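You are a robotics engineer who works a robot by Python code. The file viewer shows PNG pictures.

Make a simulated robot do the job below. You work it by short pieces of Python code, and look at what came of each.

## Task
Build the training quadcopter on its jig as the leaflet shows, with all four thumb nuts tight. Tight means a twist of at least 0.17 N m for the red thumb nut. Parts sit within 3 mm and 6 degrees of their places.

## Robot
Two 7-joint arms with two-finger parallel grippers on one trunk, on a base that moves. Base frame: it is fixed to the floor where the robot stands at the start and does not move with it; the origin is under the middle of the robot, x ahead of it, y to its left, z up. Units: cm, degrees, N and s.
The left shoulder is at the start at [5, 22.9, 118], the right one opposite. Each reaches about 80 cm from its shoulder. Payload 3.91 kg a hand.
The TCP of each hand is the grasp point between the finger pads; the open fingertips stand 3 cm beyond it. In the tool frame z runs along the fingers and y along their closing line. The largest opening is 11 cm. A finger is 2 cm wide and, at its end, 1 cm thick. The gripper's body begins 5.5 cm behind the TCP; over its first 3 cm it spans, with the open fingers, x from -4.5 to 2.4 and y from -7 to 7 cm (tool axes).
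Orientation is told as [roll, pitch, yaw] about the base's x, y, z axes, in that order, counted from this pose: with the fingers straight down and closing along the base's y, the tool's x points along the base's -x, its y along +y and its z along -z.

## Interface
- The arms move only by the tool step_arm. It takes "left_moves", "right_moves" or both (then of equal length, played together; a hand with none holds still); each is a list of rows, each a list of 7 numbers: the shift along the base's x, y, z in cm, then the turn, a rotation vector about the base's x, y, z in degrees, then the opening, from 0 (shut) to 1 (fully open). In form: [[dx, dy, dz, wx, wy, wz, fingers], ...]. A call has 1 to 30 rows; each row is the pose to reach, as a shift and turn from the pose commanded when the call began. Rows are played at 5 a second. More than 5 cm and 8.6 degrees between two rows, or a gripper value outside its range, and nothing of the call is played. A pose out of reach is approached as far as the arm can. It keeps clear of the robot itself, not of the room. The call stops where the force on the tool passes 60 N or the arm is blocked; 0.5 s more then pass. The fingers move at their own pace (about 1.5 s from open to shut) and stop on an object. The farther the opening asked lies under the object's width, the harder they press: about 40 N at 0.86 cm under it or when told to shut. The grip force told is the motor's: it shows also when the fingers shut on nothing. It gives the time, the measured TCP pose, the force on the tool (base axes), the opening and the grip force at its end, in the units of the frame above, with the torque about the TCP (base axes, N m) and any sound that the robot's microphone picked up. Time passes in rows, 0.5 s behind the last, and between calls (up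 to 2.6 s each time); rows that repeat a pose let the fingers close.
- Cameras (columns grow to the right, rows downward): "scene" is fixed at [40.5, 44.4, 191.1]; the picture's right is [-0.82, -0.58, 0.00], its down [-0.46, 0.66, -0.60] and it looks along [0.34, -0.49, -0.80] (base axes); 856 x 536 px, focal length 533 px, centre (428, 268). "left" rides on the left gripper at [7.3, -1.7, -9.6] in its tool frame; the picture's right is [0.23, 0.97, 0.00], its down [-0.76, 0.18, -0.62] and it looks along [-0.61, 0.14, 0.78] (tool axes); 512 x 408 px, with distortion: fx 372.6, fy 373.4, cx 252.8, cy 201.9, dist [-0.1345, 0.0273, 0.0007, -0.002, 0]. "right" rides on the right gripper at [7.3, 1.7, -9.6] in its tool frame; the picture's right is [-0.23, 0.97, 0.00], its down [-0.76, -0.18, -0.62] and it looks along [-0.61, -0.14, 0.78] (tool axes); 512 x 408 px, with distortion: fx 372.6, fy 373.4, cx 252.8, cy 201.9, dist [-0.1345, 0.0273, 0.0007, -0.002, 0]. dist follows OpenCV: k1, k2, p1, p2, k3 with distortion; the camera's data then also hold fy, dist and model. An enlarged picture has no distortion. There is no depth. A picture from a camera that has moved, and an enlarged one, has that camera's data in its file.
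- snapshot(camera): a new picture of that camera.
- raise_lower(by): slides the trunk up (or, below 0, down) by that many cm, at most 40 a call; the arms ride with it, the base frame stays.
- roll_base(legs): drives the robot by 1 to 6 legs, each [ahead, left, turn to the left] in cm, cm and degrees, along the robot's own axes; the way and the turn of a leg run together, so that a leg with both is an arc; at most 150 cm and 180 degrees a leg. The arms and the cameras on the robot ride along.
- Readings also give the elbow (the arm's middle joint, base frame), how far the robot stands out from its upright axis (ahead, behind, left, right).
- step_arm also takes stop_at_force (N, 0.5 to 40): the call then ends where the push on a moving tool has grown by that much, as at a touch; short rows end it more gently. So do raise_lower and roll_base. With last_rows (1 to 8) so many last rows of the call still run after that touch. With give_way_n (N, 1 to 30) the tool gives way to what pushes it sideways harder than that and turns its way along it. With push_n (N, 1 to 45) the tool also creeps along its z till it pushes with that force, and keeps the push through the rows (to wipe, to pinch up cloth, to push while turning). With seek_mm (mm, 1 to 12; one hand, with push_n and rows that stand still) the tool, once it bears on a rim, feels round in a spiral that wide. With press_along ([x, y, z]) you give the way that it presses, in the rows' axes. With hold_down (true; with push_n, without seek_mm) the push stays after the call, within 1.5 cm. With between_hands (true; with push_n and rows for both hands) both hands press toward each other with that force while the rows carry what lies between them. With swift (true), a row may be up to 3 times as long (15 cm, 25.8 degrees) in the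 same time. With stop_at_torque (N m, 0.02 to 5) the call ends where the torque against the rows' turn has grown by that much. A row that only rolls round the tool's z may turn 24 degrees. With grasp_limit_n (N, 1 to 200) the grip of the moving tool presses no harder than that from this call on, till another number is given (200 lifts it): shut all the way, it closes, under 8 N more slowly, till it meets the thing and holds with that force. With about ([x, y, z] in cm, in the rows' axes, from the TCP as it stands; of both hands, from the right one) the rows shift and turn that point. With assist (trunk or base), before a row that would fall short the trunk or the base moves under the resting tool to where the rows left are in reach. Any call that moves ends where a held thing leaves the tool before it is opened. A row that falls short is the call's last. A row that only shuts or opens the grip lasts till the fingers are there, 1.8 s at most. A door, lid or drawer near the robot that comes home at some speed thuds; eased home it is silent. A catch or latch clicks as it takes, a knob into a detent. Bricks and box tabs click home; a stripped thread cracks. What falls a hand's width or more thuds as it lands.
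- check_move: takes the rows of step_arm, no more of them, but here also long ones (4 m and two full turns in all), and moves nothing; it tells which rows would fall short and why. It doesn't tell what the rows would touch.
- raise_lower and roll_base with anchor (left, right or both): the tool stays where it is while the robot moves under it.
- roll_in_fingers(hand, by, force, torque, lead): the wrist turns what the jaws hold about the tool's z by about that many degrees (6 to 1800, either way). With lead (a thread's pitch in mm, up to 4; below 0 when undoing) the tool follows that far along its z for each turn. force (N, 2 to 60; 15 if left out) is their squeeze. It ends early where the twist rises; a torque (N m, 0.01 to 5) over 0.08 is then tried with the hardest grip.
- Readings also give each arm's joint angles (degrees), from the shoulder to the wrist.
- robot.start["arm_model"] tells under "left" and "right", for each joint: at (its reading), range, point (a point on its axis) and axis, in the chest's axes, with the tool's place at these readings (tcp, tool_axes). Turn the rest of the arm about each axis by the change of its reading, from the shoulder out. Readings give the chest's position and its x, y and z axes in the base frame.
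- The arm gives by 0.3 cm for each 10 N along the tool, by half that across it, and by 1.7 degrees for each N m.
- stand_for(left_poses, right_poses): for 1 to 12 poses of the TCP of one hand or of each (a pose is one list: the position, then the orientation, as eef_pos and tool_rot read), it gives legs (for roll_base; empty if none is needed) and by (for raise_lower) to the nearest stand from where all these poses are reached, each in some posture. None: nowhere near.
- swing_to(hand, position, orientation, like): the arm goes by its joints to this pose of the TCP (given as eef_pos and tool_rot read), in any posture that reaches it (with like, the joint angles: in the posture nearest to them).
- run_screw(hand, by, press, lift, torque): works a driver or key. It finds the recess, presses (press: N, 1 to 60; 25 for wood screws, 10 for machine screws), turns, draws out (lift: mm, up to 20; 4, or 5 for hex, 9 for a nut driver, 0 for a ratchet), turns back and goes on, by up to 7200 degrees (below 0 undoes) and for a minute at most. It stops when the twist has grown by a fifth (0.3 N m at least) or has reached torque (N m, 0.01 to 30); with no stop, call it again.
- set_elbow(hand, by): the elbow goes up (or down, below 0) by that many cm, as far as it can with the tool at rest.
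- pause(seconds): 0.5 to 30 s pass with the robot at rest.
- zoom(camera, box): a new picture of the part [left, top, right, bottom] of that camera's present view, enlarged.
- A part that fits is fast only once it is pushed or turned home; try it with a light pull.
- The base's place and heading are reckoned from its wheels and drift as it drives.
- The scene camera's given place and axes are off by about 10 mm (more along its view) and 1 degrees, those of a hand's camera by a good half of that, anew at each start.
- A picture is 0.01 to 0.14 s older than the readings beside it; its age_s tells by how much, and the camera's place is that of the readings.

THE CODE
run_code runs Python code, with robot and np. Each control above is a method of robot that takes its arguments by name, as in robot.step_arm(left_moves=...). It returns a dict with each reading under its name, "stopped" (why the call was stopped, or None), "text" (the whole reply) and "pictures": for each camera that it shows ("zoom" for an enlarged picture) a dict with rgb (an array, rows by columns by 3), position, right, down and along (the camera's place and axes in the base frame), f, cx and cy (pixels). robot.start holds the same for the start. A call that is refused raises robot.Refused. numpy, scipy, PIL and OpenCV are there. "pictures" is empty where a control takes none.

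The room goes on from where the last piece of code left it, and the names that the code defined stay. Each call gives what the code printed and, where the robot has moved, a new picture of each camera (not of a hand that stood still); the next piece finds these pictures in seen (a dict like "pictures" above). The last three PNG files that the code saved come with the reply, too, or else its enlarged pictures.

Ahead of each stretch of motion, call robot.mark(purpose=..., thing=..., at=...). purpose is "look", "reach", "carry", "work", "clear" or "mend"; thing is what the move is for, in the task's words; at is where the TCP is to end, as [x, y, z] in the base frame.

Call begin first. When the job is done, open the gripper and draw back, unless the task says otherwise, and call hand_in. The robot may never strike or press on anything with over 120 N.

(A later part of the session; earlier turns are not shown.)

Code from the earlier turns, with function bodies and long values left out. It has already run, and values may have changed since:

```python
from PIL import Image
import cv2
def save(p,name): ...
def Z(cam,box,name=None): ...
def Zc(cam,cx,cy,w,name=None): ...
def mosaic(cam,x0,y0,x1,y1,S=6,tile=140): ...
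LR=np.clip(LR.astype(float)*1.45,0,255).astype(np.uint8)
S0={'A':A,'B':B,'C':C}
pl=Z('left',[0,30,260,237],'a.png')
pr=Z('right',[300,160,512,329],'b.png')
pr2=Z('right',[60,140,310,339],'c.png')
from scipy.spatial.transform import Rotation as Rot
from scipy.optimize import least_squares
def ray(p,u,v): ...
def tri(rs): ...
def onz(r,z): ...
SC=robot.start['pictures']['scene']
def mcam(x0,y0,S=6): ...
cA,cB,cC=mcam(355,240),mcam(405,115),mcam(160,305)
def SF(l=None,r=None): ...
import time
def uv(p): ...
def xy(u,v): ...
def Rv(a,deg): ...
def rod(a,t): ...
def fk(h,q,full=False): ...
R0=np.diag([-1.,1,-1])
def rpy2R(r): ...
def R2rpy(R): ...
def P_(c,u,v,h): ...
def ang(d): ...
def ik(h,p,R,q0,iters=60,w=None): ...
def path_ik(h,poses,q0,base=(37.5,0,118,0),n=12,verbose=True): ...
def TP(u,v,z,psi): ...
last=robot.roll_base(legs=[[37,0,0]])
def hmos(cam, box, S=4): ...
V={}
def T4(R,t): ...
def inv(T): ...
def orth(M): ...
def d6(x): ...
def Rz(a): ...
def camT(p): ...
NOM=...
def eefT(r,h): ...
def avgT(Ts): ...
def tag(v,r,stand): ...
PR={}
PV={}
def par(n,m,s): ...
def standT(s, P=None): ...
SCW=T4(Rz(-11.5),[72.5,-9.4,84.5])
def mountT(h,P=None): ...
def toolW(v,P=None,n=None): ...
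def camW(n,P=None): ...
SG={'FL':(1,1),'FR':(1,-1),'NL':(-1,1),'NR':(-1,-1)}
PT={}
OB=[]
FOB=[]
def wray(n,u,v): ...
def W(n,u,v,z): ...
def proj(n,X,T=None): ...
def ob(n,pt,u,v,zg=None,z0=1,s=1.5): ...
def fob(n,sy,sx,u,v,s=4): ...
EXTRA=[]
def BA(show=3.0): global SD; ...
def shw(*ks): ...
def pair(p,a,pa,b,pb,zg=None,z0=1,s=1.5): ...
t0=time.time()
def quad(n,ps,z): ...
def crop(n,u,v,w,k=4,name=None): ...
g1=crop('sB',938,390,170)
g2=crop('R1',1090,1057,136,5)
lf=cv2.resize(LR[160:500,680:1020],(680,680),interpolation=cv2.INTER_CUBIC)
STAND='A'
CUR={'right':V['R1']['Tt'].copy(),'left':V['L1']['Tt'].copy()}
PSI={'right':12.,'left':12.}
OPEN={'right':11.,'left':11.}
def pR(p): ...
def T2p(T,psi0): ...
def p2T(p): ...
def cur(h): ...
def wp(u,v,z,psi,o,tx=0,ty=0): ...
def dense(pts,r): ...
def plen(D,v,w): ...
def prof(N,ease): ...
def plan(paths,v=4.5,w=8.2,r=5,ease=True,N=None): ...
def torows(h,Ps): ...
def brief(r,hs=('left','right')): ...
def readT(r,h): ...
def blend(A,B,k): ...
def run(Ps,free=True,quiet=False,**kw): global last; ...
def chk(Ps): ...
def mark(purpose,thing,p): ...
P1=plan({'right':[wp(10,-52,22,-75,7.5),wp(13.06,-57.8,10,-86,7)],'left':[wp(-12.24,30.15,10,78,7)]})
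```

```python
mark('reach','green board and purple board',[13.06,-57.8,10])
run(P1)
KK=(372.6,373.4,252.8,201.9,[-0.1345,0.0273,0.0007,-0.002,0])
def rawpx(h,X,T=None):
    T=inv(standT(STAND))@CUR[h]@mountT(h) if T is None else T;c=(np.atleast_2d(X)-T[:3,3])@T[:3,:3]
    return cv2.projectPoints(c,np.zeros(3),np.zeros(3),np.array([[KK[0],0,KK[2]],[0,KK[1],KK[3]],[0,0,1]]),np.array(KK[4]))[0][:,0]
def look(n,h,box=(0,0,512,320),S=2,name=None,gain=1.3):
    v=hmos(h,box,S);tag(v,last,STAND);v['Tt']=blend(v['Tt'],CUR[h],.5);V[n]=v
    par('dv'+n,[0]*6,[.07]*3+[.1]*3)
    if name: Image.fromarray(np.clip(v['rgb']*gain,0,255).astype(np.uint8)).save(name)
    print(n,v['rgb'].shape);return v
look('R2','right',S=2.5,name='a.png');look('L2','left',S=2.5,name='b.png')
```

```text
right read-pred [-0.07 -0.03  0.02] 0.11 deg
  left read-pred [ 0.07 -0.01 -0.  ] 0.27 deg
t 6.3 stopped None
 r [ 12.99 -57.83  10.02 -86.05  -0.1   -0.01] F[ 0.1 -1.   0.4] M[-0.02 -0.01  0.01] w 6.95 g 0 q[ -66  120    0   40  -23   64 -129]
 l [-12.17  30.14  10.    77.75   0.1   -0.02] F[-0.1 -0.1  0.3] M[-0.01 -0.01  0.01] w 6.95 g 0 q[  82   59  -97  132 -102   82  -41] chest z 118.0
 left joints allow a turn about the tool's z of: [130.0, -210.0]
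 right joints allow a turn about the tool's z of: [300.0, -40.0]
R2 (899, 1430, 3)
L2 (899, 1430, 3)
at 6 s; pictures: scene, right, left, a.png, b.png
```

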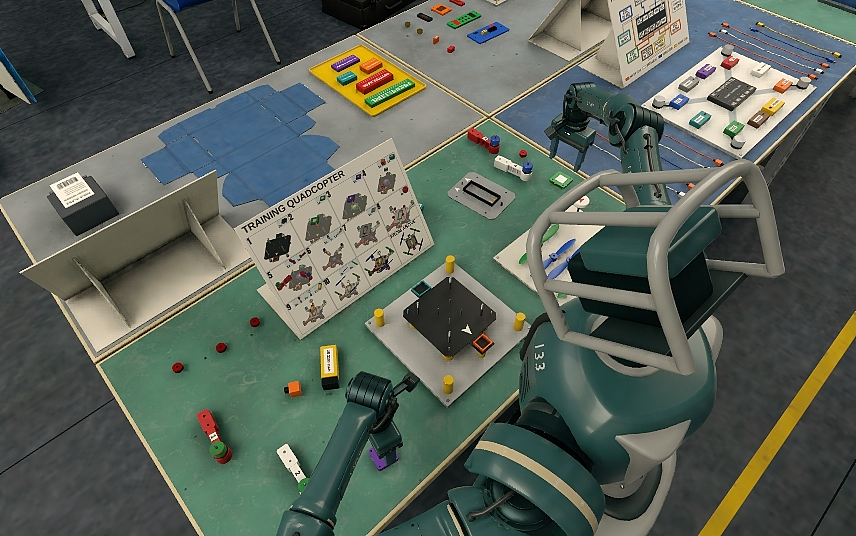

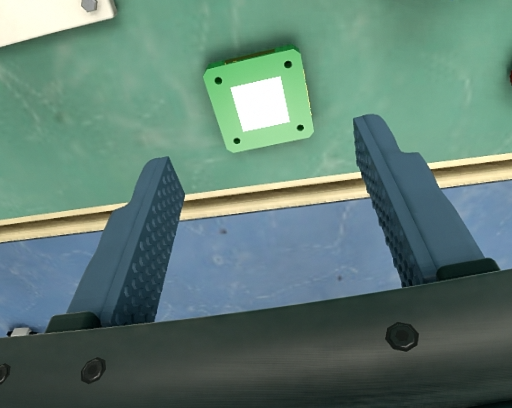

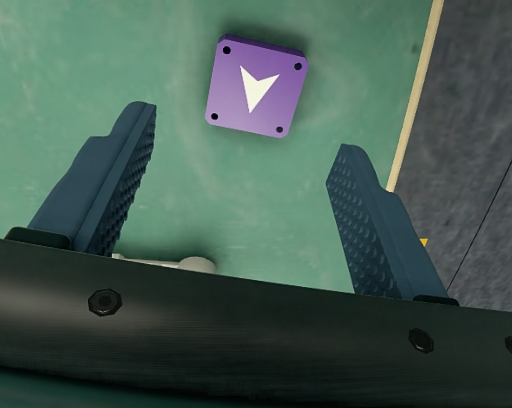

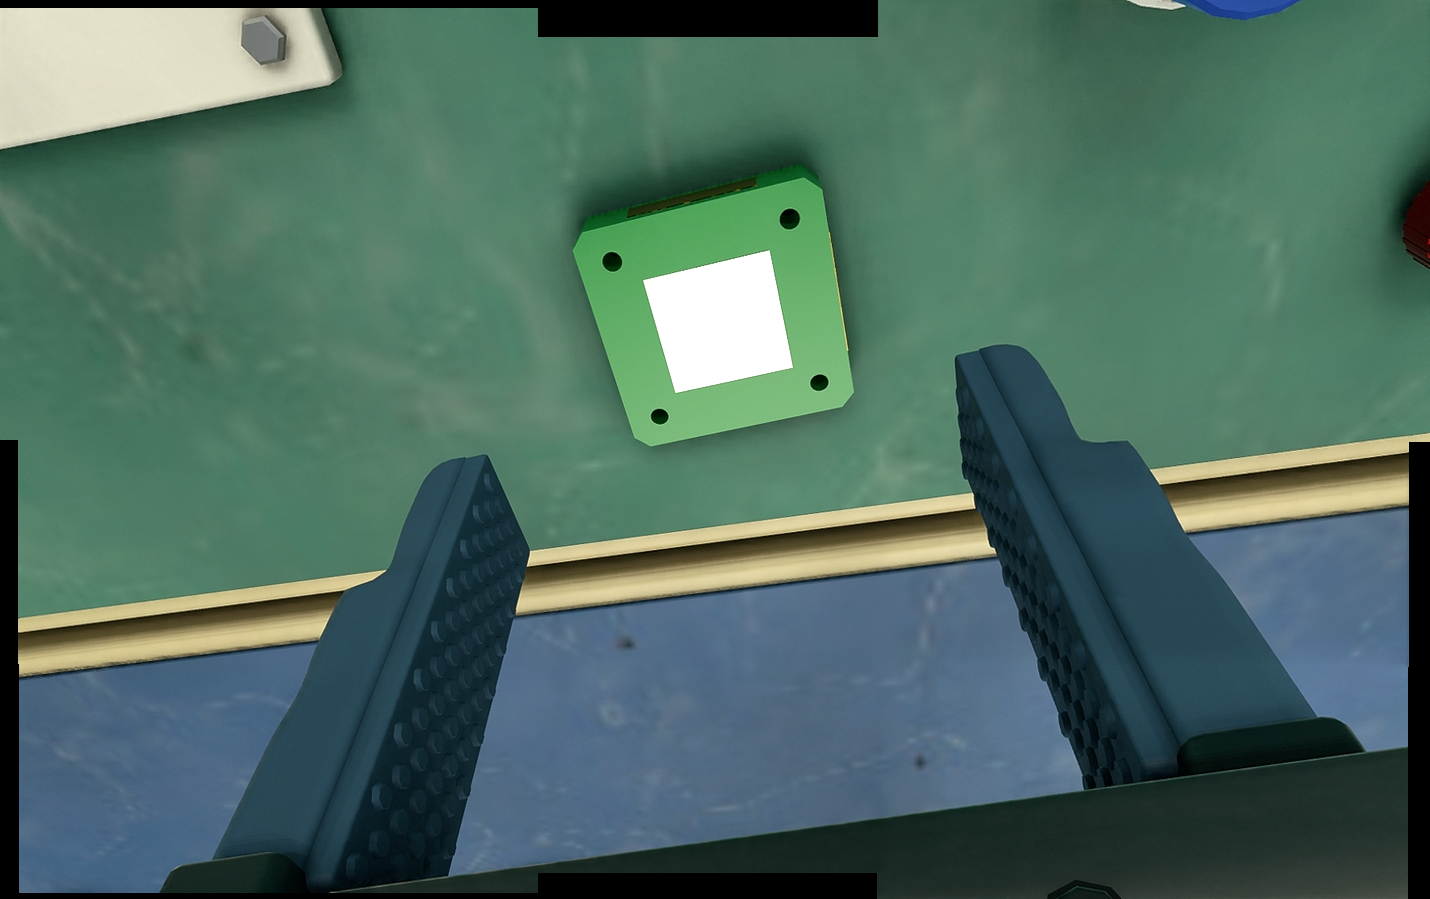

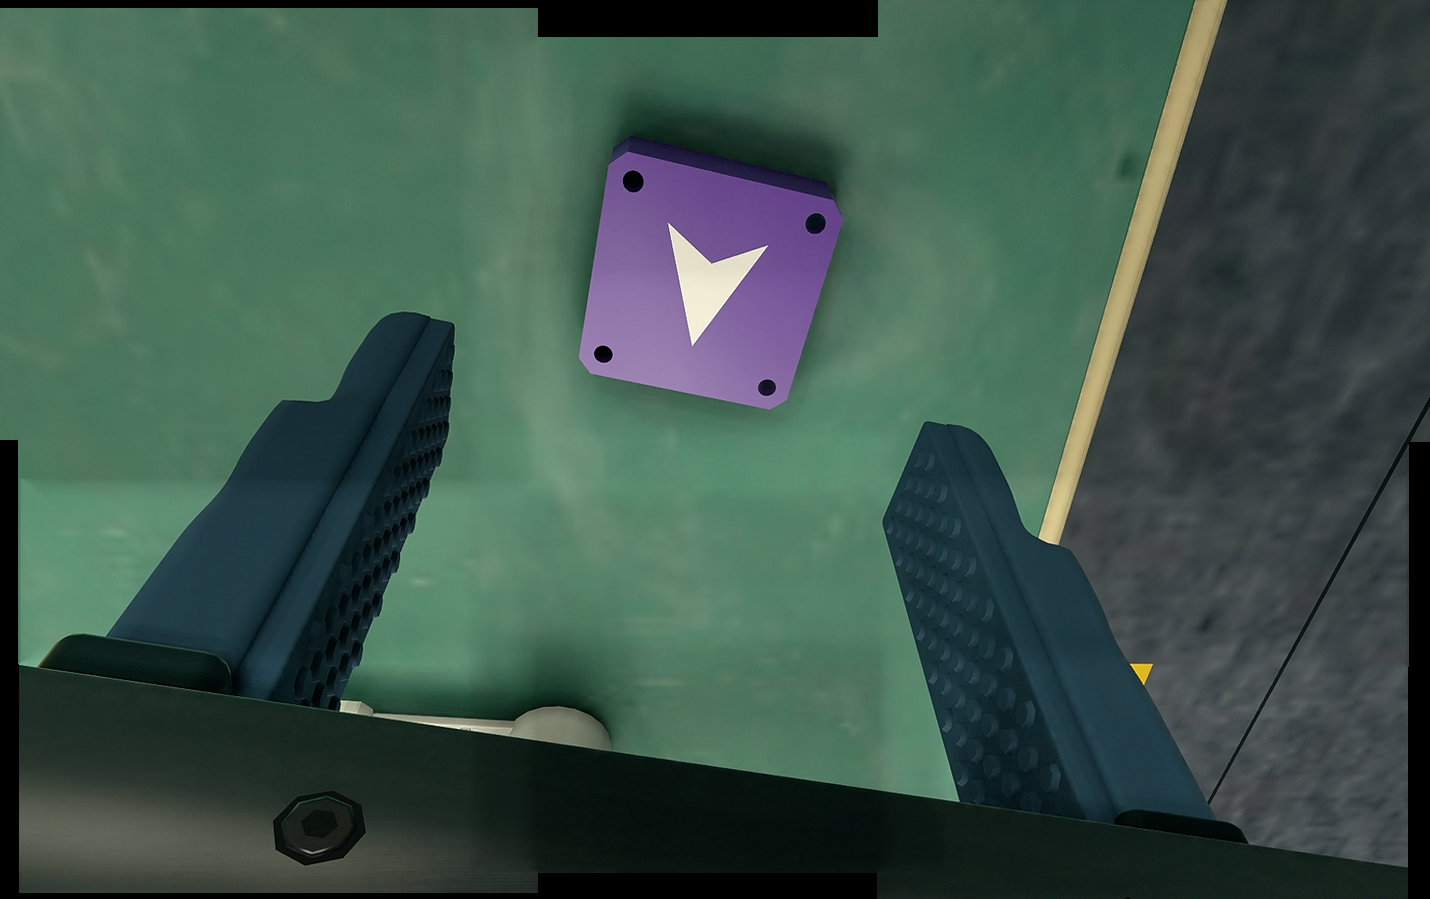

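```python
def square(nm,init,half):
    par(nm,init,[3,3,10,2])
    for k,s in SG.items(): PT[nm+k]=(lambda P,s=s: np.r_[P[nm][:2],P[nm][3]]+Rz(P[nm][2])@np.array([s[0],s[1],0])*half(P))
square('green',[13,-57.8,4,.9],lambda P:P['pin'][0]);square('fc',[-12.2,30.1,-12,1],lambda P:P['pin'][0])
OB[:]=[o for o in OB if o[1]!='gh3']
def obs(n,L,s=1.5):
    for p,u,v in L: ob(n,p,u,v,s=s)
obs('R1',[('greenFL',61,693)])
obs('sB',[('greenFR',928,348),('greenNR',990,382),('greenNL',947,421),('greenFL',885,385)])
obs('R2',[('greenNL',612,261),('greenFL',790,219),('greenFR',819,382),('greenNR',659,416),('bbFR',261,41)])
obs('sC',[('fcFR',1362,820),('fcNR',1414,913),('fcNL',1317,970),('fcFL',1267,875)])
obs('L2',[('fcFR',633,181),('fcNR',815,223),('fcNL',767,387),('fcFL',603,354)])
for a_ in [('R2',1,1,956,356),('R2',-1,1,487,455),('R2',-1,-1,530,551),('L2',-1,1,454,323),('L2',1,1,926,421),('L2',1,-1,883,522)]: fob(*a_,s=3)
OB[:]=[o[:4]+(o[4]/1.5*.8,) for o in OB]
def obs(n,L,s=.8):
    for p,u,v in L: ob(n,p,u,v,s=s)
BA();shw('mount_left','mount_right','scene','zt','st0','dstA','fing','stud','pin','arrow','green','fc','dvR2','dvL2','ztop','znut','zarm')
def fix(n):
    h=V[n]['cam'];CUR[h]=standT(STAND)@toolW(V[n],None,n);print('fix',h,cur(h))
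fix('R2');fix('L2')
quad('R2',[(577,240),(815,181),(852,400),(641,443)],PV['green'][3]);quad('L2',[(616,155),(839,207),(781,407),(582,366)],PV['fc'][3])
```

```text
rms 0.40899671314098446 fing 1.710809671550869
mount_left [0.182, 0.243, 0.414, 0.51, 0.064, 0.368] +- [0.04, 0.045, 0.055, 0.115, 0.131, 0.084]
mount_right [-0.193, -0.319, 0.284, 0.109, -0.84, 0.001] +- [0.033, 0.042, 0.055, 0.092, 0.101, 0.082]
scene [0.849, 0.661, -2.696, 0.532, -0.425, -0.174] +- [0.111, 0.153, 0.209, 0.059, 0.052, 0.032]
zt [81.726] +- [0.11]
st0 [75.31, -11.483, -12.393] +- [0.108, 0.098, 0.12]
dstA [-0.489, 0.368, 0.251] +- [0.107, 0.102, 0.117]
fing [0.953, 2.988] +- [0.013, 0.049]
stud [5.01, 10.52] +- [0.01, 0.081]
pin [1.805, 8.3] +- [0.006, 0.08]
arrow [-6.971, -4.622, 0.999, 6.048] +- [0.031, 0.014, 0.011, 0.082]
green [13.161, -58.198, 3.905, 0.898] +- [0.049, 0.082, 0.199, 0.102]
fc [-12.406, 30.361, -11.876, 1.288] +- [0.042, 0.051, 0.183, 0.119]
dvR2 [0.066, 0.088, 0.063, -0.051, -0.003, 0.075] +- [0.063, 0.062, 0.057, 0.098, 0.098, 0.088]
dvL2 [0.004, -0.089, -0.028, 0.021, 0.002, 0.029] +- [0.057, 0.058, 0.068, 0.099, 0.099, 0.096]
ztop [0.336] +- [0.087]
znut [1.374] +- [0.058]
zarm [2.567] +- [0.047]
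fix right [ 13.29 -57.65  10.19 -86.    -0.09  -0.05   7.  ]
fix left [-12.06  30.17  10.28  77.9    0.05  -0.05   7.  ]
c [ 13.19 -58.2    0.9 ] [(93.6, 4.76), (4.1, 4.76), (-85.4, 4.79), (-176.2, 4.84)]
c [-12.41  30.36   1.29] [(-101.9, 4.37), (168.2, 4.35), (79.2, 4.4), (-12.1, 4.44)]
at 6 s; pictures: none, as the robot has not moved
```

```python
def grip(hs,o=0,**kw):
    Ps={h:np.array([np.r_[cur(h)[:6],o]]) for h in hs};return run(Ps,**kw)
def withgrip(Ps,o=0):
    return {h:np.vstack([P,np.r_[P[-1][:6],o]]) for h,P in Ps.items()}
g=PV['green'];f=PV['fc']
mark('reach','green board and purple board',[g[0],g[1],3.2])
run(withgrip(plan({'right':[wp(g[0],g[1],3.2,g[2]-90,6.5)],'left':[wp(f[0],f[1],3.3,f[2]+90,6.3)]},v=2.5)))
P1=plan({'right':[wp(g[0],g[1],17,g[2]-90,0),wp(0,0,18,-90,0),wp(0,0,14,-90,0)]},r=[8,3]);chk(P1)
```

```text
right read-pred [0.01 0.46 7.08] 0.17 deg
  left read-pred [ 0.27 -0.17  6.01] 0.30 deg
t 6.8 stopped None
 r [ 13.17 -57.74  10.28 -85.96  -0.1   -0.01] F[ 0.7  0.7 -0.4] M[ 0.   -0.01  0.  ] w 6.95 g 0 q[ -66  120    1   40  -23   64 -129]
 l [-12.13  30.19   9.31  77.84   0.1   -0.02] F[-0.4  0.7  0.4] M[ 0.    0.   -0.01] w 6.95 g 0 q[  81   59  -98  132 -104   82  -41] chest z 118.0
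 right hand out of reach, approached as far as the arm can: row 1 (row 1: joint 1 at its end (1 is at the shoulder); short by 1.0 cm and 0.0 degrees)
 left joints allow a turn about the tool's z of: [130.0, -210.0]
 right joints allow a turn about the tool's z of: [300.0, -40.0]
17 rows: right hand would fall short: row 16, 17 (row 16: joint 1, 2 at its end (1 is at the shoulder); short by 0.4 cm and 0.0 degrees; another posture of the arm reaches the last pose; with assist the robot looks for a place from which the rows are in reach)
at 7 s; pictures: scene, left
```

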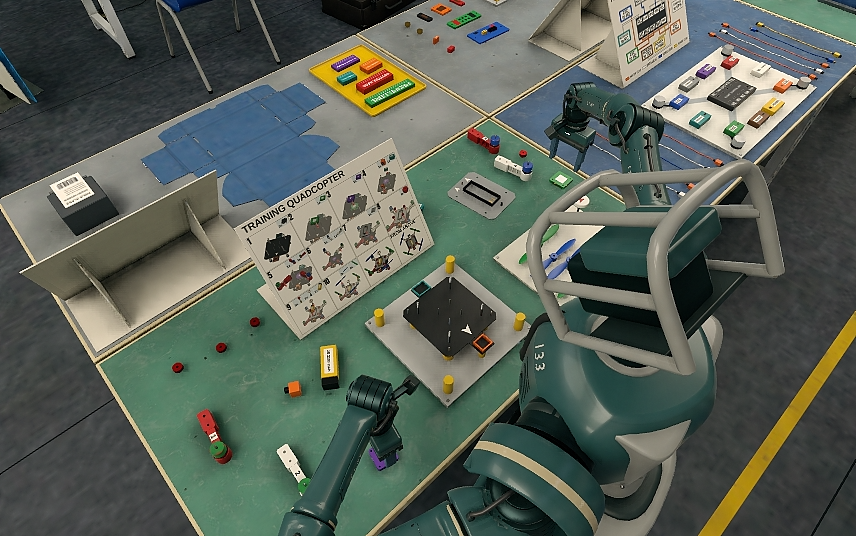

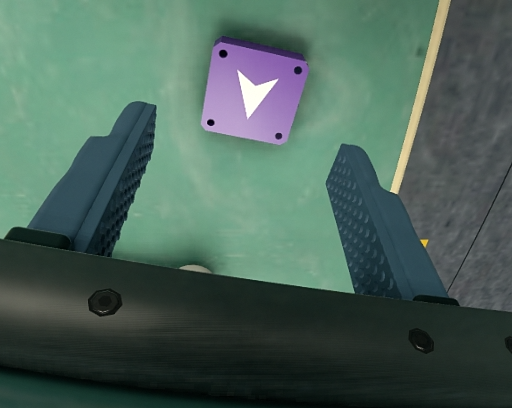

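```python
OPEN={'right':7.,'left':7.}
def chestT(r): return T4(orth(np.array(r['chest axes']).T),r['chest position'])
def selfmotion(h,q,sgn,n=40,step=5):
    q=np.array(q,float);p,R=fk(h,q);out=[];prev=None
    for i in range(n):
        t,Rt,P,Ax=fk(h,q,True);J=np.vstack([np.cross(Ax,t-P).T,Ax.T*20]);nv=np.linalg.svd(J)[2][-1]
        if prev is None: nv*=sgn*np.sign(nv[0])
        elif nv@prev<0: nv=-nv
        prev=nv;q,e=ik(h,p,R,q+nv*step/np.abs(nv).max());out.append((q.copy(),fk(h,q,True)[2][3],e))
    return out
print(last['right_elbow'],last['right_joint angles'],last['left_elbow'])
for q,e,err in selfmotion('right',last['right_joint angles'],1,36)[::3]: print(np.round(q),e+last['chest position'],round(err,2))
```

```text
[57.15, -49.53, 122.6] [-66.5, 120.3, 0.6, 40.2, -23.2, 64.1, -128.6] [58.77, 48.78, 114.81]
[ -64.  120.   -0.   43.  -25.   63. -127.] [ 56.52 -49.57 122.9 ] 0.29
[ -64.  120.   -0.   43.  -25.   63. -127.] [ 56.52 -49.57 122.9 ] 0.29
[ -64.  120.   -0.   43.  -25.   63. -127.] [ 56.52 -49.57 122.9 ] 0.29
[ -64.  120.   -0.   43.  -25.   63. -127.] [ 56.52 -49.57 122.9 ] 0.29
[ -64.  120.   -0.   43.  -25.   63. -127.] [ 56.52 -49.57 122.9 ] 0.29
[ -64.  120.   -0.   43.  -25.   63. -127.] [ 56.52 -49.57 122.9 ] 0.29
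[ -64.  120.   -0.   43.  -25.   63. -127.] [ 56.52 -49.57 122.9 ] 0.29
[ -64.  120.   -0.   43.  -25.   63. -127.] [ 56.52 -49.57 122.9 ] 0.29
[ -64.  120.   -0.   43.  -25.   63. -127.] [ 56.52 -49.57 122.9 ] 0.29
[ -64.  120.   -0.   43.  -25.   63. -127.] [ 56.52 -49.57 122.9 ] 0.29
[ -64.  120.   -0.   43.  -25.   63. -127.] [ 56.52 -49.57 122.9 ] 0.29
[ -64.  120.   -0.   43.  -25.   63. -127.] [ 56.52 -49.57 122.9 ] 0.29
at 7 s; pictures: none, as the robot has not moved
```

```python
def ikfree(h,p,R,q):
    q=np.array(q,float)
    for it in range(20):
        t,Rt,P,Ax=fk(h,q,True);e=np.r_[p-t,Rot.from_matrix(R@Rt.T).as_rotvec()*20]
        if np.linalg.norm(e)<1e-4: break
        J=np.vstack([np.cross(Ax,t-P).T,Ax.T*20]);q=q+np.degrees(np.linalg.pinv(J)@e)
    return q
def selfmotion(h,q,sgn,n=40,step=5):
    q=np.array(q,float);p,R=fk(h,q);out=[];prev=None
    for i in range(n):
        t,Rt,P,Ax=fk(h,q,True);J=np.vstack([np.cross(Ax,t-P).T,Ax.T*20]);nv=np.linalg.svd(J)[2][-1]
        if prev is None: nv*=sgn*np.sign(nv[np.abs(nv).argmax()])
        elif nv@prev<0: nv=-nv
        prev=nv;q=ikfree(h,p,R,q+nv*step/np.abs(nv).max());out.append((q.copy(),fk(h,q,True)[2][3]))
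    return out
for s in(1,-1):
    for q,e in selfmotion('right',last['right_joint angles'],s,48)[::4]: print(s,np.round(q),e+last['chest position'])
```

```text
1 [ -67.  122.   -4.   40.  -18.   64. -130.] [ 57.55 -49.03 122.6 ]
1 [ -69.  128.  -19.   40.    2.   63. -137.] [ 59.76 -47.52 122.94]
1 [ -73.  133.  -33.   40.   22.   64. -144.] [ 61.89 -45.94 122.43]
1 [ -78.  138.  -46.   40.   42.   67. -150.] [ 63.78 -44.4  121.09]
1 [ -85.  142.  -61.   40.   62.   73. -155.] [ 65.23 -43.06 118.92]
1 [ -93.  145.  -75.   40.   82.   80. -157.] [ 65.96 -42.12 116.06]
1 [-102.  146.  -90.   40.  102.   87. -157.] [ 65.77 -41.79 112.9 ]
1 [-111.  145. -105.   40.  122.   94. -154.] [ 64.64 -42.15 109.95]
1 [-119.  142. -120.   40.  142.   99. -149.] [ 62.79 -43.12 107.65]
1 [-126.  138. -135.   40.  162.  103. -143.] [ 60.53 -44.51 106.26]
1 [-131.  133. -149.   40.  182.  104. -136.] [ 58.13 -46.15 105.85]
1 [-136.  127. -164.   40.  202.  102. -129.] [ 55.82 -47.87 106.44]
-1 [ -67.  119.    5.   40.  -28.   65. -127.] [ 56.47 -49.73 122.11]
-1 [ -70.  113.   25.   40.  -47.   69. -122.] [ 54.58 -50.84 120.63]
-1 [ -78.  109.   45.   40.  -61.   72. -119.] [ 53.37 -51.46 119.04]
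-1 [ -88.  107.   65.   40.  -72.   76. -117.] [ 52.64 -51.76 117.56]
-1 [ -99.  106.   85.   40.  -81.   79. -116.] [ 52.2  -51.87 116.17]
-1 [-110.  106.  105.   40.  -90.   83. -116.] [ 51.95 -51.83 114.76]
-1 [-121.  108.  125.   40. -100.   86. -116.] [ 51.91 -51.64 113.22]
-1 [-130.  111.  145.   40. -111.   90. -117.] [ 52.15 -51.21 111.45]
-1 [-136.  116.  165.   40. -126.   95. -120.] [ 52.89 -50.38 109.41]
-1 [-137.  122.  184.   40. -145.  100. -125.] [ 54.44 -48.98 107.38]
-1 [-134.  129.  201.   40. -165.  103. -131.] [ 56.58 -47.28 106.13]
-1 [-130.  135.  216.   40. -185.  103. -138.] [ 58.96 -45.57 105.88]
at 7 s; pictures: none, as the robot has not moved
```

```python
def swingsim(h,q1,n=9):
    q0=np.array(last[h+'_joint angles']);C=inv(standT(STAND))@chestT(last)
    for s in np.linspace(0,1,n):
        t,R,P,_=fk(h,q0+(q1-q0)*s,True);T=C@T4(R,t);print(round(s,2),'tcp',T[:3,3],'z',T[:3,2],'cam',(T@[8,0,-9,1])[:3],'elbow',(C@np.r_[P[3],1])[:3])
def ikW(h,p,q0):
    T=inv(chestT(last))@standT(STAND)@p2T(p);return ik(h,T[:3,3],T[:3,:3],q0,200)
for q0 in ([25,78,-20,45,-95,80,-110],[60,65,-55,45,-100,85,-115]):
    q1,e=ikW('right',wp(13.16,-58.2,10,-86,7),q0);print(np.round(q1),e);swingsim('right',q1)
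```

```text
[  50.   67.  -30.   37. -117.   91. -120.] 0.00022445555572019385
0.0 tcp [ 13.19 -57.52  10.22] z [ 0. -0. -1.] cam [ 12.61 -49.53  19.21] elbow [ -9.27 -41.1   40.65]
0.12 tcp [  9.77 -62.97  14.87] z [ 0.03 -0.05 -1.  ] cam [  9.42 -54.52  23.45] elbow [-13.03 -43.64  42.27]
0.25 tcp [  5.6  -66.87  16.63] z [ 0.04 -0.07 -1.  ] cam [  5.7  -58.3   25.09] elbow [-16.67 -45.74  42.05]
0.38 tcp [  2.03 -68.99  15.85] z [ 0.03 -0.05 -1.  ] cam [  2.57 -60.57  24.44] elbow [-19.53 -47.23  40.28]
0.5 tcp [  0.09 -69.31  13.39] z [ 0.01 -0.02 -1.  ] cam [  0.94 -61.2   22.25] elbow [-21.11 -47.99  37.45]
0.62 tcp [  0.36 -68.01  10.44] z [-0.    0.02 -1.  ] cam [  1.29 -60.23  19.58] elbow [-21.12 -47.95  34.24]
0.75 tcp [  2.94 -65.44   8.21] z [-0.02  0.04 -1.  ] cam [  3.66 -57.86  17.54] elbow [-19.55 -47.11  31.38]
0.88 tcp [  7.45 -62.02   7.79] z [-0.02  0.04 -1.  ] cam [  7.67 -54.39  17.11] elbow [-16.68 -45.54  29.53]
1.0 tcp [ 13.16 -58.2   10.  ] z [ 0. -0. -1.] cam [ 12.6  -50.22  19.  ] elbow [-12.98 -43.36  29.23]
[  60.   71.  -55.   37. -101.   86. -118.] 7.493563498886162e-05
0.0 tcp [ 13.19 -57.52  10.22] z [ 0. -0. -1.] cam [ 12.61 -49.53  19.21] elbow [ -9.27 -41.1   40.65]
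0.12 tcp [  9.48 -63.49  15.22] z [ 0.03 -0.06 -1.  ] cam [  9.27 -54.97  23.72] elbow [-13.07 -43.59  42.6 ]
0.25 tcp [  4.88 -67.66  16.98] z [ 0.04 -0.08 -1.  ] cam [  5.26 -59.02  25.37] elbow [-16.81 -45.68  42.61]
0.38 tcp [  0.95 -69.77  15.91] z [ 0.03 -0.06 -1.  ] cam [  1.9  -61.37  24.48] elbow [-19.74 -47.2   40.97]
0.5 tcp [ -1.11 -69.86  13.04] z [ 0.01 -0.01 -1.  ] cam [  0.19 -61.87  21.96] elbow [-21.33 -48.01  38.27]
0.62 tcp [ -0.68 -68.22   9.76] z [-0.    0.03 -1.  ] cam [  0.67 -60.65  19.02] elbow [-21.31 -48.05  35.22]
0.75 tcp [  2.23 -65.36   7.45] z [-0.02  0.06 -1.  ] cam [  3.29 -57.99  16.92] elbow [-19.69 -47.34  32.62]
0.88 tcp [  7.13 -61.83   7.26] z [-0.02  0.05 -1.  ] cam [  7.54 -54.34  16.68] elbow [-16.81 -45.95  31.16]
1.0 tcp [ 13.16 -58.2   10.  ] z [ 0. -0. -1.] cam [ 12.6  -50.22  19.  ] elbow [-13.25 -44.03  31.36]
at 7 s; pictures: none, as the robot has not moved
```

```python
def swing(h,p,like):
    global last
    T=standT(STAND)@p2T(p)
    last=robot.swing_to(hand=h,position=[float(x) for x in T[:3,3]],orientation=[float(x) for x in R2rpy(T[:3,:3])],like=[float(x) for x in like])
    rd=eefT(last,h);print('read-pred',rd[:3,3]-T[:3,3]);CUR[h]=blend(T,rd,.4) if np.linalg.norm(rd[:3,3]-T[:3,3])<.5 else rd;PSI[h]=p[3];brief(last,[h])
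def run(Ps,free=True,quiet=False,**kw):
    global last
    n=len(next(iter(Ps.values())))
    for i in range(0,n,30):
        part={h:P[i:i+30] for h,P in Ps.items()}
        last=robot.step_arm(**{h+'_moves':torows(h,P) for h,P in part.items()},**kw)
        short='out of reach' in last['text']
        for h,P in part.items():
            pred=standT(STAND)@p2T(P[-1]);rd=readT(last,h);d=np.linalg.norm(pred[:3,3]-CUR[h][:3,3]);e=rd[:3,3]-pred[:3,3];ea=np.degrees(Rot.from_matrix(rd[:3,:3]@pred[:3,:3].T).magnitude())
            ok=free and not last['stopped'] and not short and np.linalg.norm(e)<.45 and ea<1
            CUR[h]=blend(pred,rd,.4 if d>8 else 0) if ok else rd
            if not quiet: print(' ',h,'read-pred',standT(STAND)[:3,:3].T@e,'%.2f deg'%ea)
            ps=[T2p(inv(standT(STAND))@CUR[h],p[3]) for p in P];k=np.argmin([np.abs(a-p[:6]).sum() for a,p in zip(ps,P)]);PSI[h]=ps[k][3]
            OPEN[h]=P[-1][6] if not(short or last['stopped']) else (0 if last[h+'_finger_force']>3 else last[h+'_width'])
        if last['stopped'] or short: break
    if not quiet or last['stopped'] or short: brief(last,list(Ps))
    if short: raise RuntimeError('fell short')
    return last
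def chkw(h,L):
    # long-row check of a way through waypoints
    D=[cur(h)]+list(L);P=[]
    for a,b in zip(D,D[1:]):
        k=max(1,int(np.ceil(abs(b[3]-a[3])/100)));P+=[a+(b-a)*t for t in np.linspace(0,1,k+1)[1:]]
    q=robot.check_move(**{h+'_moves':torows(h,P)});print(h,len(P),'rows:',q['text'])
mark('mend','green board',[13.16,-58.2,11])
swing('right',wp(g[0],g[1],11,g[2]-90,7),[50,67,-30,37,-117,91,-120])
chkw('right',[wp(g[0],g[1],3.2,g[2]-90,6.5),wp(g[0],g[1],17,g[2]-90,0),wp(0,0,18,-90,0),wp(0,0,9,-90,0)])
chkw('left',[wp(f[0],f[1],3.3,f[2]+90,6.3),wp(f[0],f[1],17,f[2]+90,0),wp(0,0,18,180,0),wp(0,0,10,180,0)])
look('R3','right',box=(60,0,400,200),S=2.5,name='a.png')
```

```text
read-pred [0.07 0.07 0.01]
t 11.3 stopped None
 r [ 13.22 -58.11  11.01 -86.36   0.21  -0.09] F[ 0.5  1.  -0.7] M[-0.01  0.    0.03] w 6.95 g 0 q[  51   68  -31   38 -116   92 -119] chest z 118.1
right 4 rows: every row is in reach
left 5 rows: every row is in reach
R3 (542, 925, 3)
at 11 s; pictures: scene, right, a.png
```

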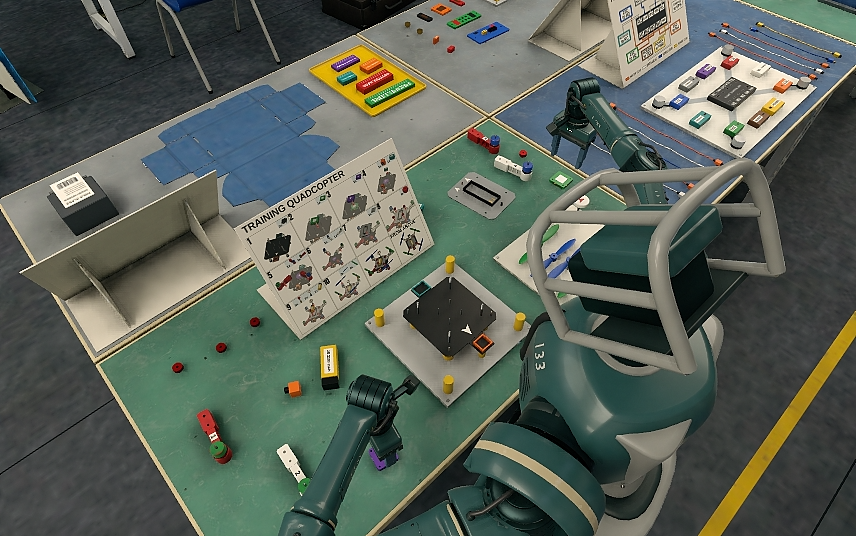

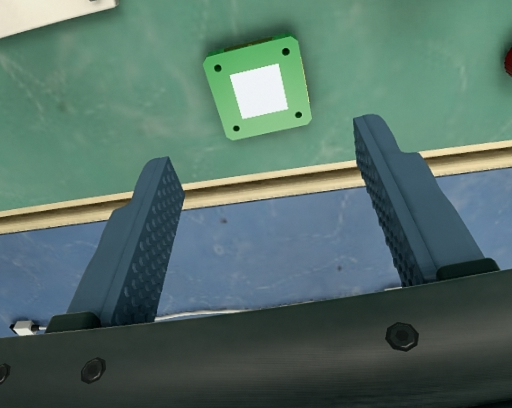

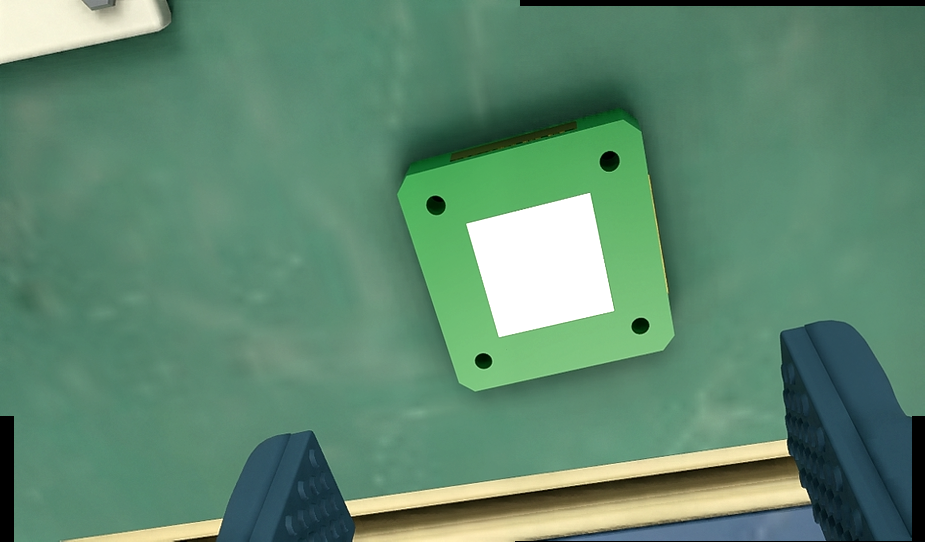

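```python
def loc(n,L,s=.8,keep=True,sp=.1,sa=.15):
    X=np.array([PT[p](PV) if isinstance(p,str) else p for p,u,v in L]);UV=np.array([l[1:] for l in L],float)
    T0=inv(standT(V[n]['stand']))@V[n]['Tt'];M=mountT(V[n]['cam'])
    fn=lambda x:np.r_[((proj(n,X,T0@d6(x)@M)-UV)/s).ravel(),x[:3]/sp,x[3:]/sa]
    r=least_squares(fn,np.zeros(6));PV['dv'+n]=r.x;print(n,'dv',r.x,'res',np.round(proj(n,X)-UV,1).tolist())
    if keep: obs(n,[l for l in L if isinstance(l[0],str)],s)
    fix(n)
loc('R3',[('greenNL',436,205),('greenFL',610,161),('greenFR',640,326),('greenNR',483,361)])
mark('reach','green board and purple board',[g[0],g[1],3.2])
run(withgrip(plan({'right':[wp(g[0],g[1],3.2,g[2]-90,6.5)],'left':[wp(f[0],f[1],3.3,f[2]+90,6.3)]},v=2.5)))
```

```text
R3 dv [ 0.04  0.06  0.07 -0.04  0.03  0.03] res [[0.0, -0.1], [-0.0, 0.4], [0.1, -0.0], [0.0, -0.3]]
fix right [ 13.28 -58.1   10.93 -86.3    0.18  -0.09   7.  ]
  right read-pred [-0.07 -0.12  0.12] 0.31 deg
  left read-pred [-0.11 -0.02 -0.02] 0.23 deg
t 13.6 stopped None
 r [ 13.09 -58.32   3.32 -85.96  -0.21   0.19] F[ 0.9 -1.7  0.7] M[-0.03  0.01  0.07] w 4.95 g 39 q[  49   61  -33   26 -116   82 -125]
 l [-12.51  30.34   3.28  78.24  -0.04  -0.2 ] F[ 0.3 -0.3 -0.7] M[-0.02  0.05  0.  ] w 4.53 g 40 q[  73   58 -102  127 -114   75  -40] chest z 118.1
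 left joints allow a turn about the tool's z of: [140.0, -220.0]
 right joints allow a turn about the tool's z of: [300.0, -40.0]
at 14 s; pictures: scene, right, left
```

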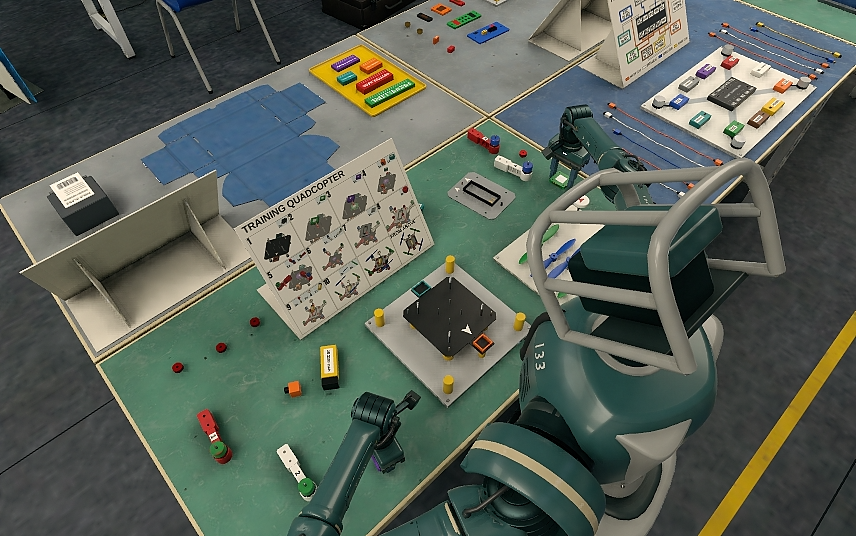

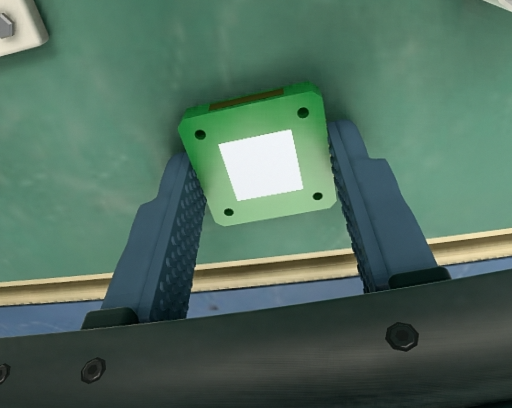

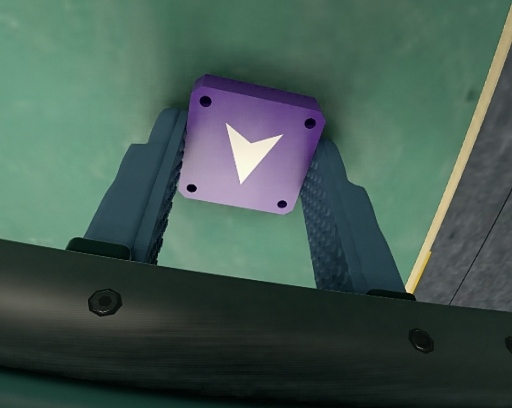

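```python
mark('carry','green board',[0,0,14])
run(plan({'right':[wp(g[0],g[1],17,g[2]-90,0),wp(0,0,18,-90,0),wp(0,0,14,-90,0)]},r=[8,3]))
look('R4','right',box=(0,0,512,300),S=3,name='a.png',gain=1.6)
```

```text
right read-pred [-0.01  0.06  0.  ] 0.32 deg
t 17.6 stopped None
 r [ -0.01   0.06  14.   -89.86  -0.2   -0.2 ] F[-0.4 -0.3 -0.6] M[-0.04 -0.03  0.  ] w 4.95 g 40 q[  73   37  -77  118 -101   98    1] chest z 118.1
 right joints allow a turn about the tool's z of: [170.0, -170.0]
R4 (1013, 1716, 3)
at 18 s; pictures: scene, right, a.png
```

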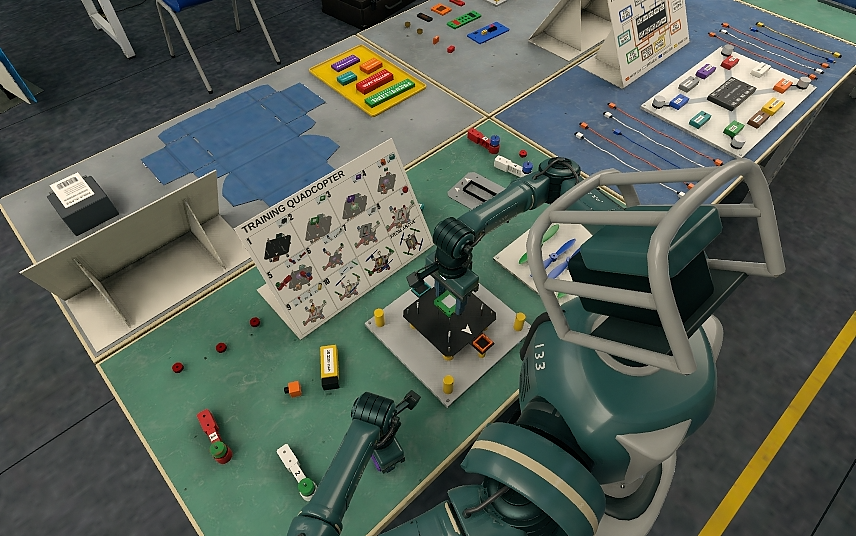

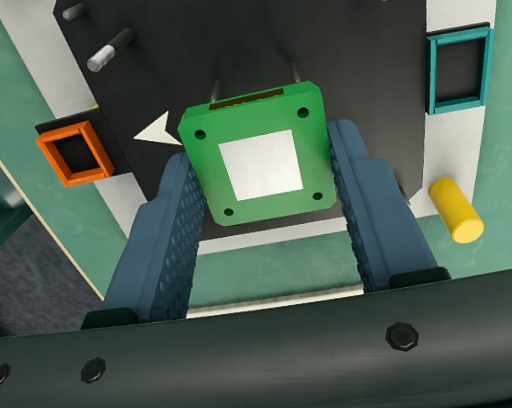

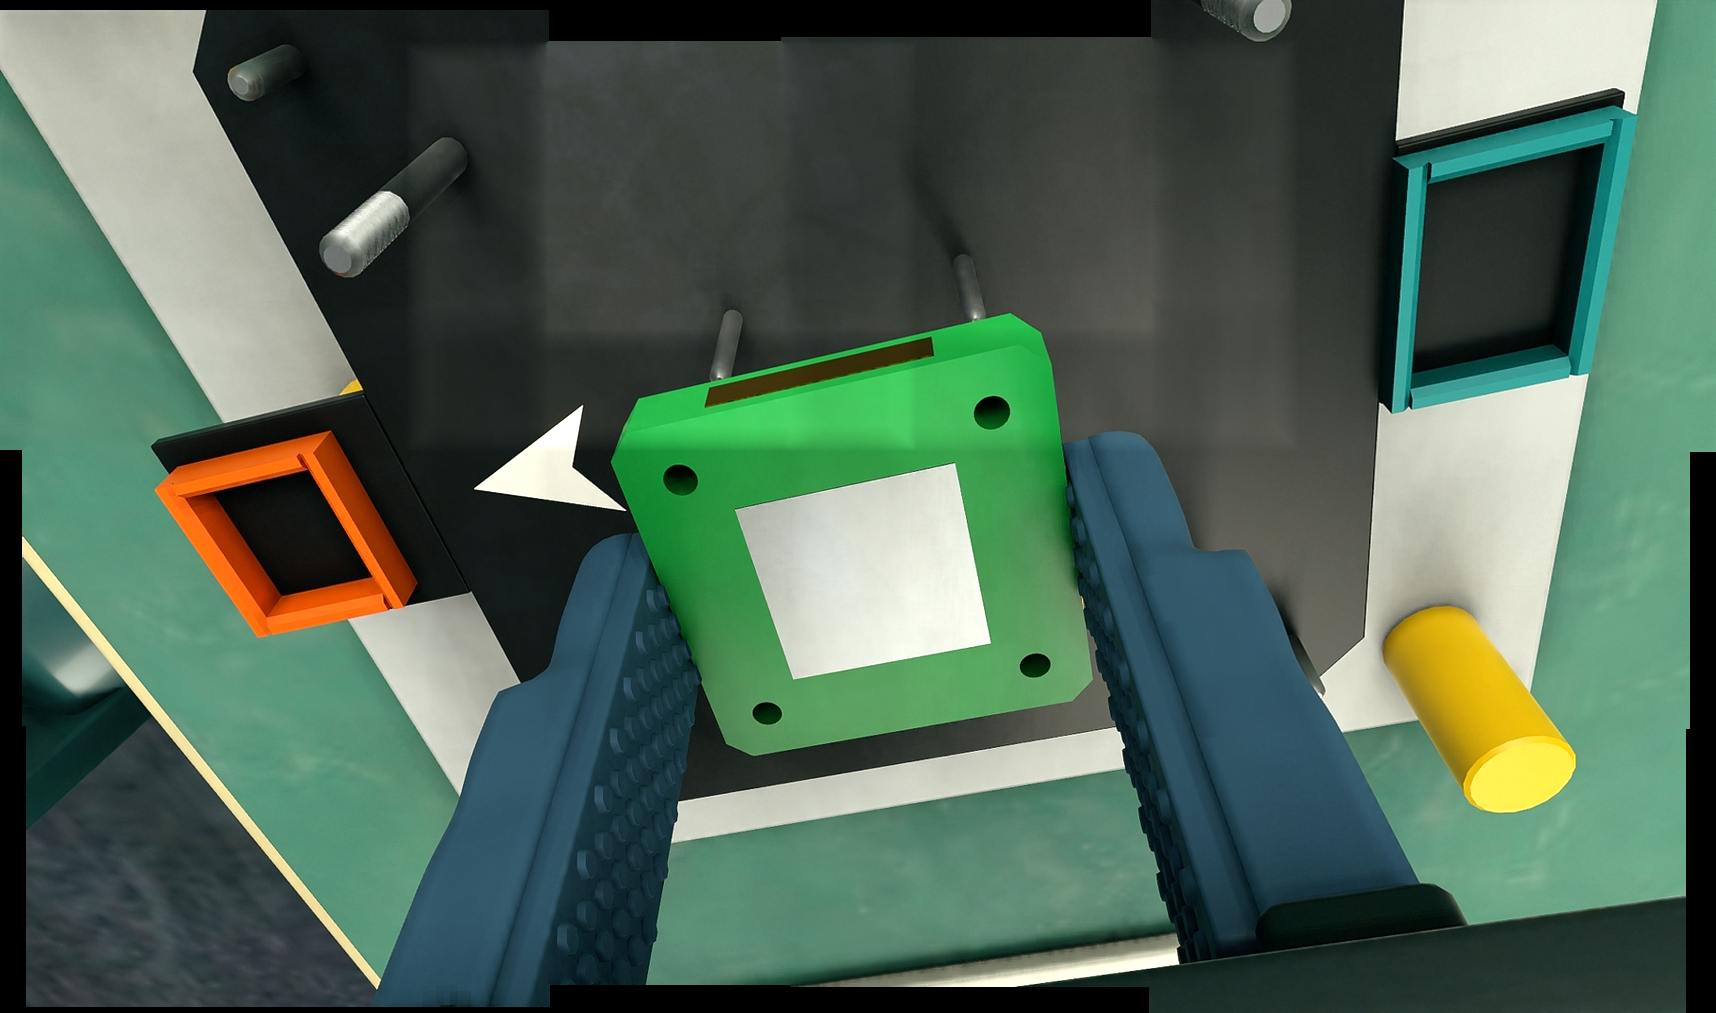

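```python
for k,s_ in SG.items():
    PT['pinb'+k]=(lambda P,s=s_: np.array([s[0]*P['pin'][0],s[1]*P['pin'][0],P['arrow'][3]]))
    PT['studb'+k]=(lambda P,s=s_: np.array([s[0]*P['stud'][0],s[1]*P['stud'][0],P['arrow'][3]]))
obs('R4',[('studNL',339,260),('studFL',1269,16),('locNL',241,85),('postFR',1521,778),('arT',474,489),('arL',583,405),('arR',626,511)])
obs('R4',[('pinbNL',732,319),('pinbFL',963,263),('studbNL',448,157)],s=2)
BA();shw('mount_left','mount_right','zt','st0','dstA','stud','pin','loc','post','arrow','dvR4');fix('R4')
def held(n,Xp,UV,T0,s=.7,sp=.3,sa=(1.5,1.5,3)):
    # pose of a held part in the tool frame (part frame: z up)
    M=mountT(V[n]['cam']);Xp=np.array(Xp,float);UV=np.array(UV,float)
    pr_=lambda x:proj(n,Xp@(T0@d6(x))[:3,:3].T+(T0@d6(x))[:3,3],M)
    r=least_squares(lambda x:np.r_[((pr_(x)-UV)/s).ravel(),x[:3]/sp,x[3:]/sa],np.zeros(6))
    sd=np.sqrt(np.diag(np.linalg.inv(r.jac.T@r.jac)));print('held d',r.x,'+-',sd,'res',np.round(pr_(r.x)-UV,1).tolist());return T0@d6(r.x)
def inhand(psi,p,yaw=0): return inv(p2T([0,0,0,psi,0,0]))@T4(Rz(yaw),p)
a_=PV['pin'][0];HOLES=[[-a_,a_,0],[a_,a_,0],[a_,-a_,0],[-a_,-a_,0]]
Tg=held('R4',HOLES,[(680,480),(992,412),(1035,665),(767,713)],inhand(-90,[0,0,-2.3]))
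def partW(h,Tp): T=inv(standT(STAND))@CUR[h]@Tp;print('part at',T[:3,3],'rpy',Rot.from_matrix(T[:3,:3]).as_euler('xyz',degrees=True));return T
Tw=partW('right',Tg)
def slook(n,X,w=100,name=None,gain=1.4,pts=None):
    c=proj('sA',X);c=(c-[V['sA']['cx'],V['sA']['cy']])/6+[428,268];p=Zc('scene',float(c[0]),float(c[1]),w);V[n]=dict(p,cam='scene')
    if name: ov(n,pts,name,gain)
def ov(n,pts,name=None,gain=1.4,k=1):
    im=np.clip(V[n]['rgb']*gain,0,255).astype(np.uint8).copy()
    if k!=1: im=cv2.resize(im,None,fx=k,fy=k,interpolation=cv2.INTER_CUBIC)
    if pts is not None:
        for u,v in np.atleast_2d(proj(n,np.array(pts))): cv2.circle(im,(int(((u+.5)*k-.5)*16),int(((v+.5)*k-.5)*16)),24,(255,0,255),-1,cv2.LINE_AA,4)
    if name: Image.fromarray(im).save(name)
    return im
def tf(T,X): return np.array(X,float)@T[:3,:3].T+T[:3,3]
def JP(*pre): return [PT[p+k](PV) for p in pre for k in SG]
slook('s1',[0,0,9],70,'a.png',pts=list(tf(Tw,HOLES))+JP('pin','stud'))
```

```text
rms 0.50897851127853 fing 1.8304256999712922
mount_left [0.197, 0.247, 0.4, 0.515, 0.007, 0.363] +- [0.039, 0.045, 0.054, 0.113, 0.127, 0.083]
mount_right [-0.174, -0.331, 0.281, 0.069, -0.913, -0.012] +- [0.027, 0.04, 0.054, 0.078, 0.08, 0.069]
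zt [81.752] +- [0.103]
st0 [75.293, -11.532, -12.411] +- [0.1, 0.094, 0.117]
dstA [-0.476, 0.375, 0.244] +- [0.101, 0.098, 0.113]
stud [5.002, 10.519] +- [0.008, 0.079]
pin [1.804, 8.299] +- [0.005, 0.079]
loc [6.618, 7.594] +- [0.011, 0.079]
post [11.344, 5.918] +- [0.016, 0.077]
arrow [-7.0, -4.611, 1.006, 6.039] +- [0.017, 0.01, 0.007, 0.078]
dvR4 [0.058, -0.027, 0.031, 0.049, -0.006, 0.003] +- [0.042, 0.039, 0.043, 0.083, 0.078, 0.066]
fix right [ -0.05   0.17  13.91 -89.91  -0.14  -0.06   0.  ]
held d [-0.02  0.09 -0.01  0.27 -0.11  0.05] +- [0.01 0.02 0.03 0.29 0.32 0.13] res [[0.0, -0.1], [-0.1, 0.1], [0.1, -0.1], [-0.1, 0.1]]
part at [-0.06  0.26 11.61] rpy [ 0.13 -0.16  0.14]
at 18 s; pictures: a.png
```

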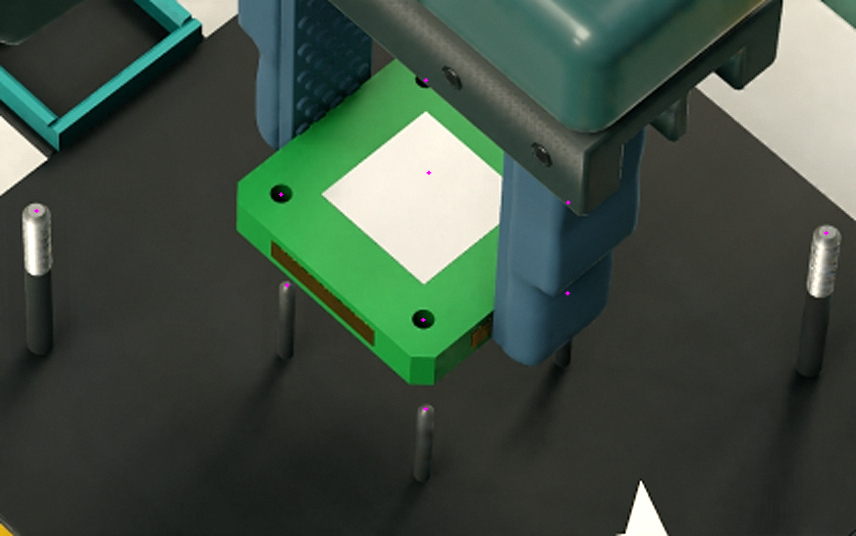

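```python
def target(h,Tp,Tgoal,level=1.0):
    # tool pose that puts the held part on Tgoal
    return np.r_[T2p(Tgoal@inv(Tp),cur(h)[3]),OPEN[h]]
def lvl(h,Tp,p,yaw,k=.5):
    # like target, but takes only the share k of the part's measured tilt in the grip
    a=target(h,Tp,T4(Rz(yaw),p));a[4:6]=LEAN[h]+(a[4:6]-LEAN[h])*k;a[:3]=np.array(p)-pR(a)@Tp[:3,3];return a
LEAN={'left':np.zeros(2),'right':np.zeros(2)}
def dz(p,d): q=np.array(p,float);q[2]+=d;return q
def steps(a,b,st): n=max(1,int(np.ceil(np.linalg.norm((b-a)[:3])/st-1e-6)));return [a+(b-a)*t for t in np.linspace(0,1,n+1)[1:]]
goal=lvl('right',Tg,[0,0,6.04+.9],0);print(goal)
c0=cur('right')
rows=steps(c0,dz(goal,3.2),.5)+steps(dz(goal,3.2),dz(goal,2.5),.35)+steps(dz(goal,2.5),dz(goal,1.8),.14)+steps(dz(goal,1.8),dz(goal,.4),.3)+steps(dz(goal,.4),dz(goal,-.5),.12)
print(len(rows))
mark('carry','green board',goal)
run({'right':np.array(rows)},stop_at_force=8)
```

```text
[  0.02  -0.09   9.25 -90.05  -0.14   0.05   0.  ]
23
  right read-pred [-0.02 -0.26  0.57] 0.22 deg
t 22.9 stopped stopped in row 23 (right hand): the force on the tool changed by as much as was asked; the commanded pose now lies on the row's line, as far along as the tool got
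 r [ -0.    -0.35   9.32 -89.83  -0.1    0.1 ] F[ 0.5  0.5 -0.4] M[-0.02  0.01  0.02] w 4.95 g 40 q[  68   38  -81  116 -107   94   -2] chest z 118.1
 right joints allow a turn about the tool's z of: [180.0, -170.0]
 stopped in row 23 (right hand): the force on the tool changed by as much as was asked; the commanded pose now lies on the row's line, as far along as the tool got
at 23 s; pictures: scene, right
```

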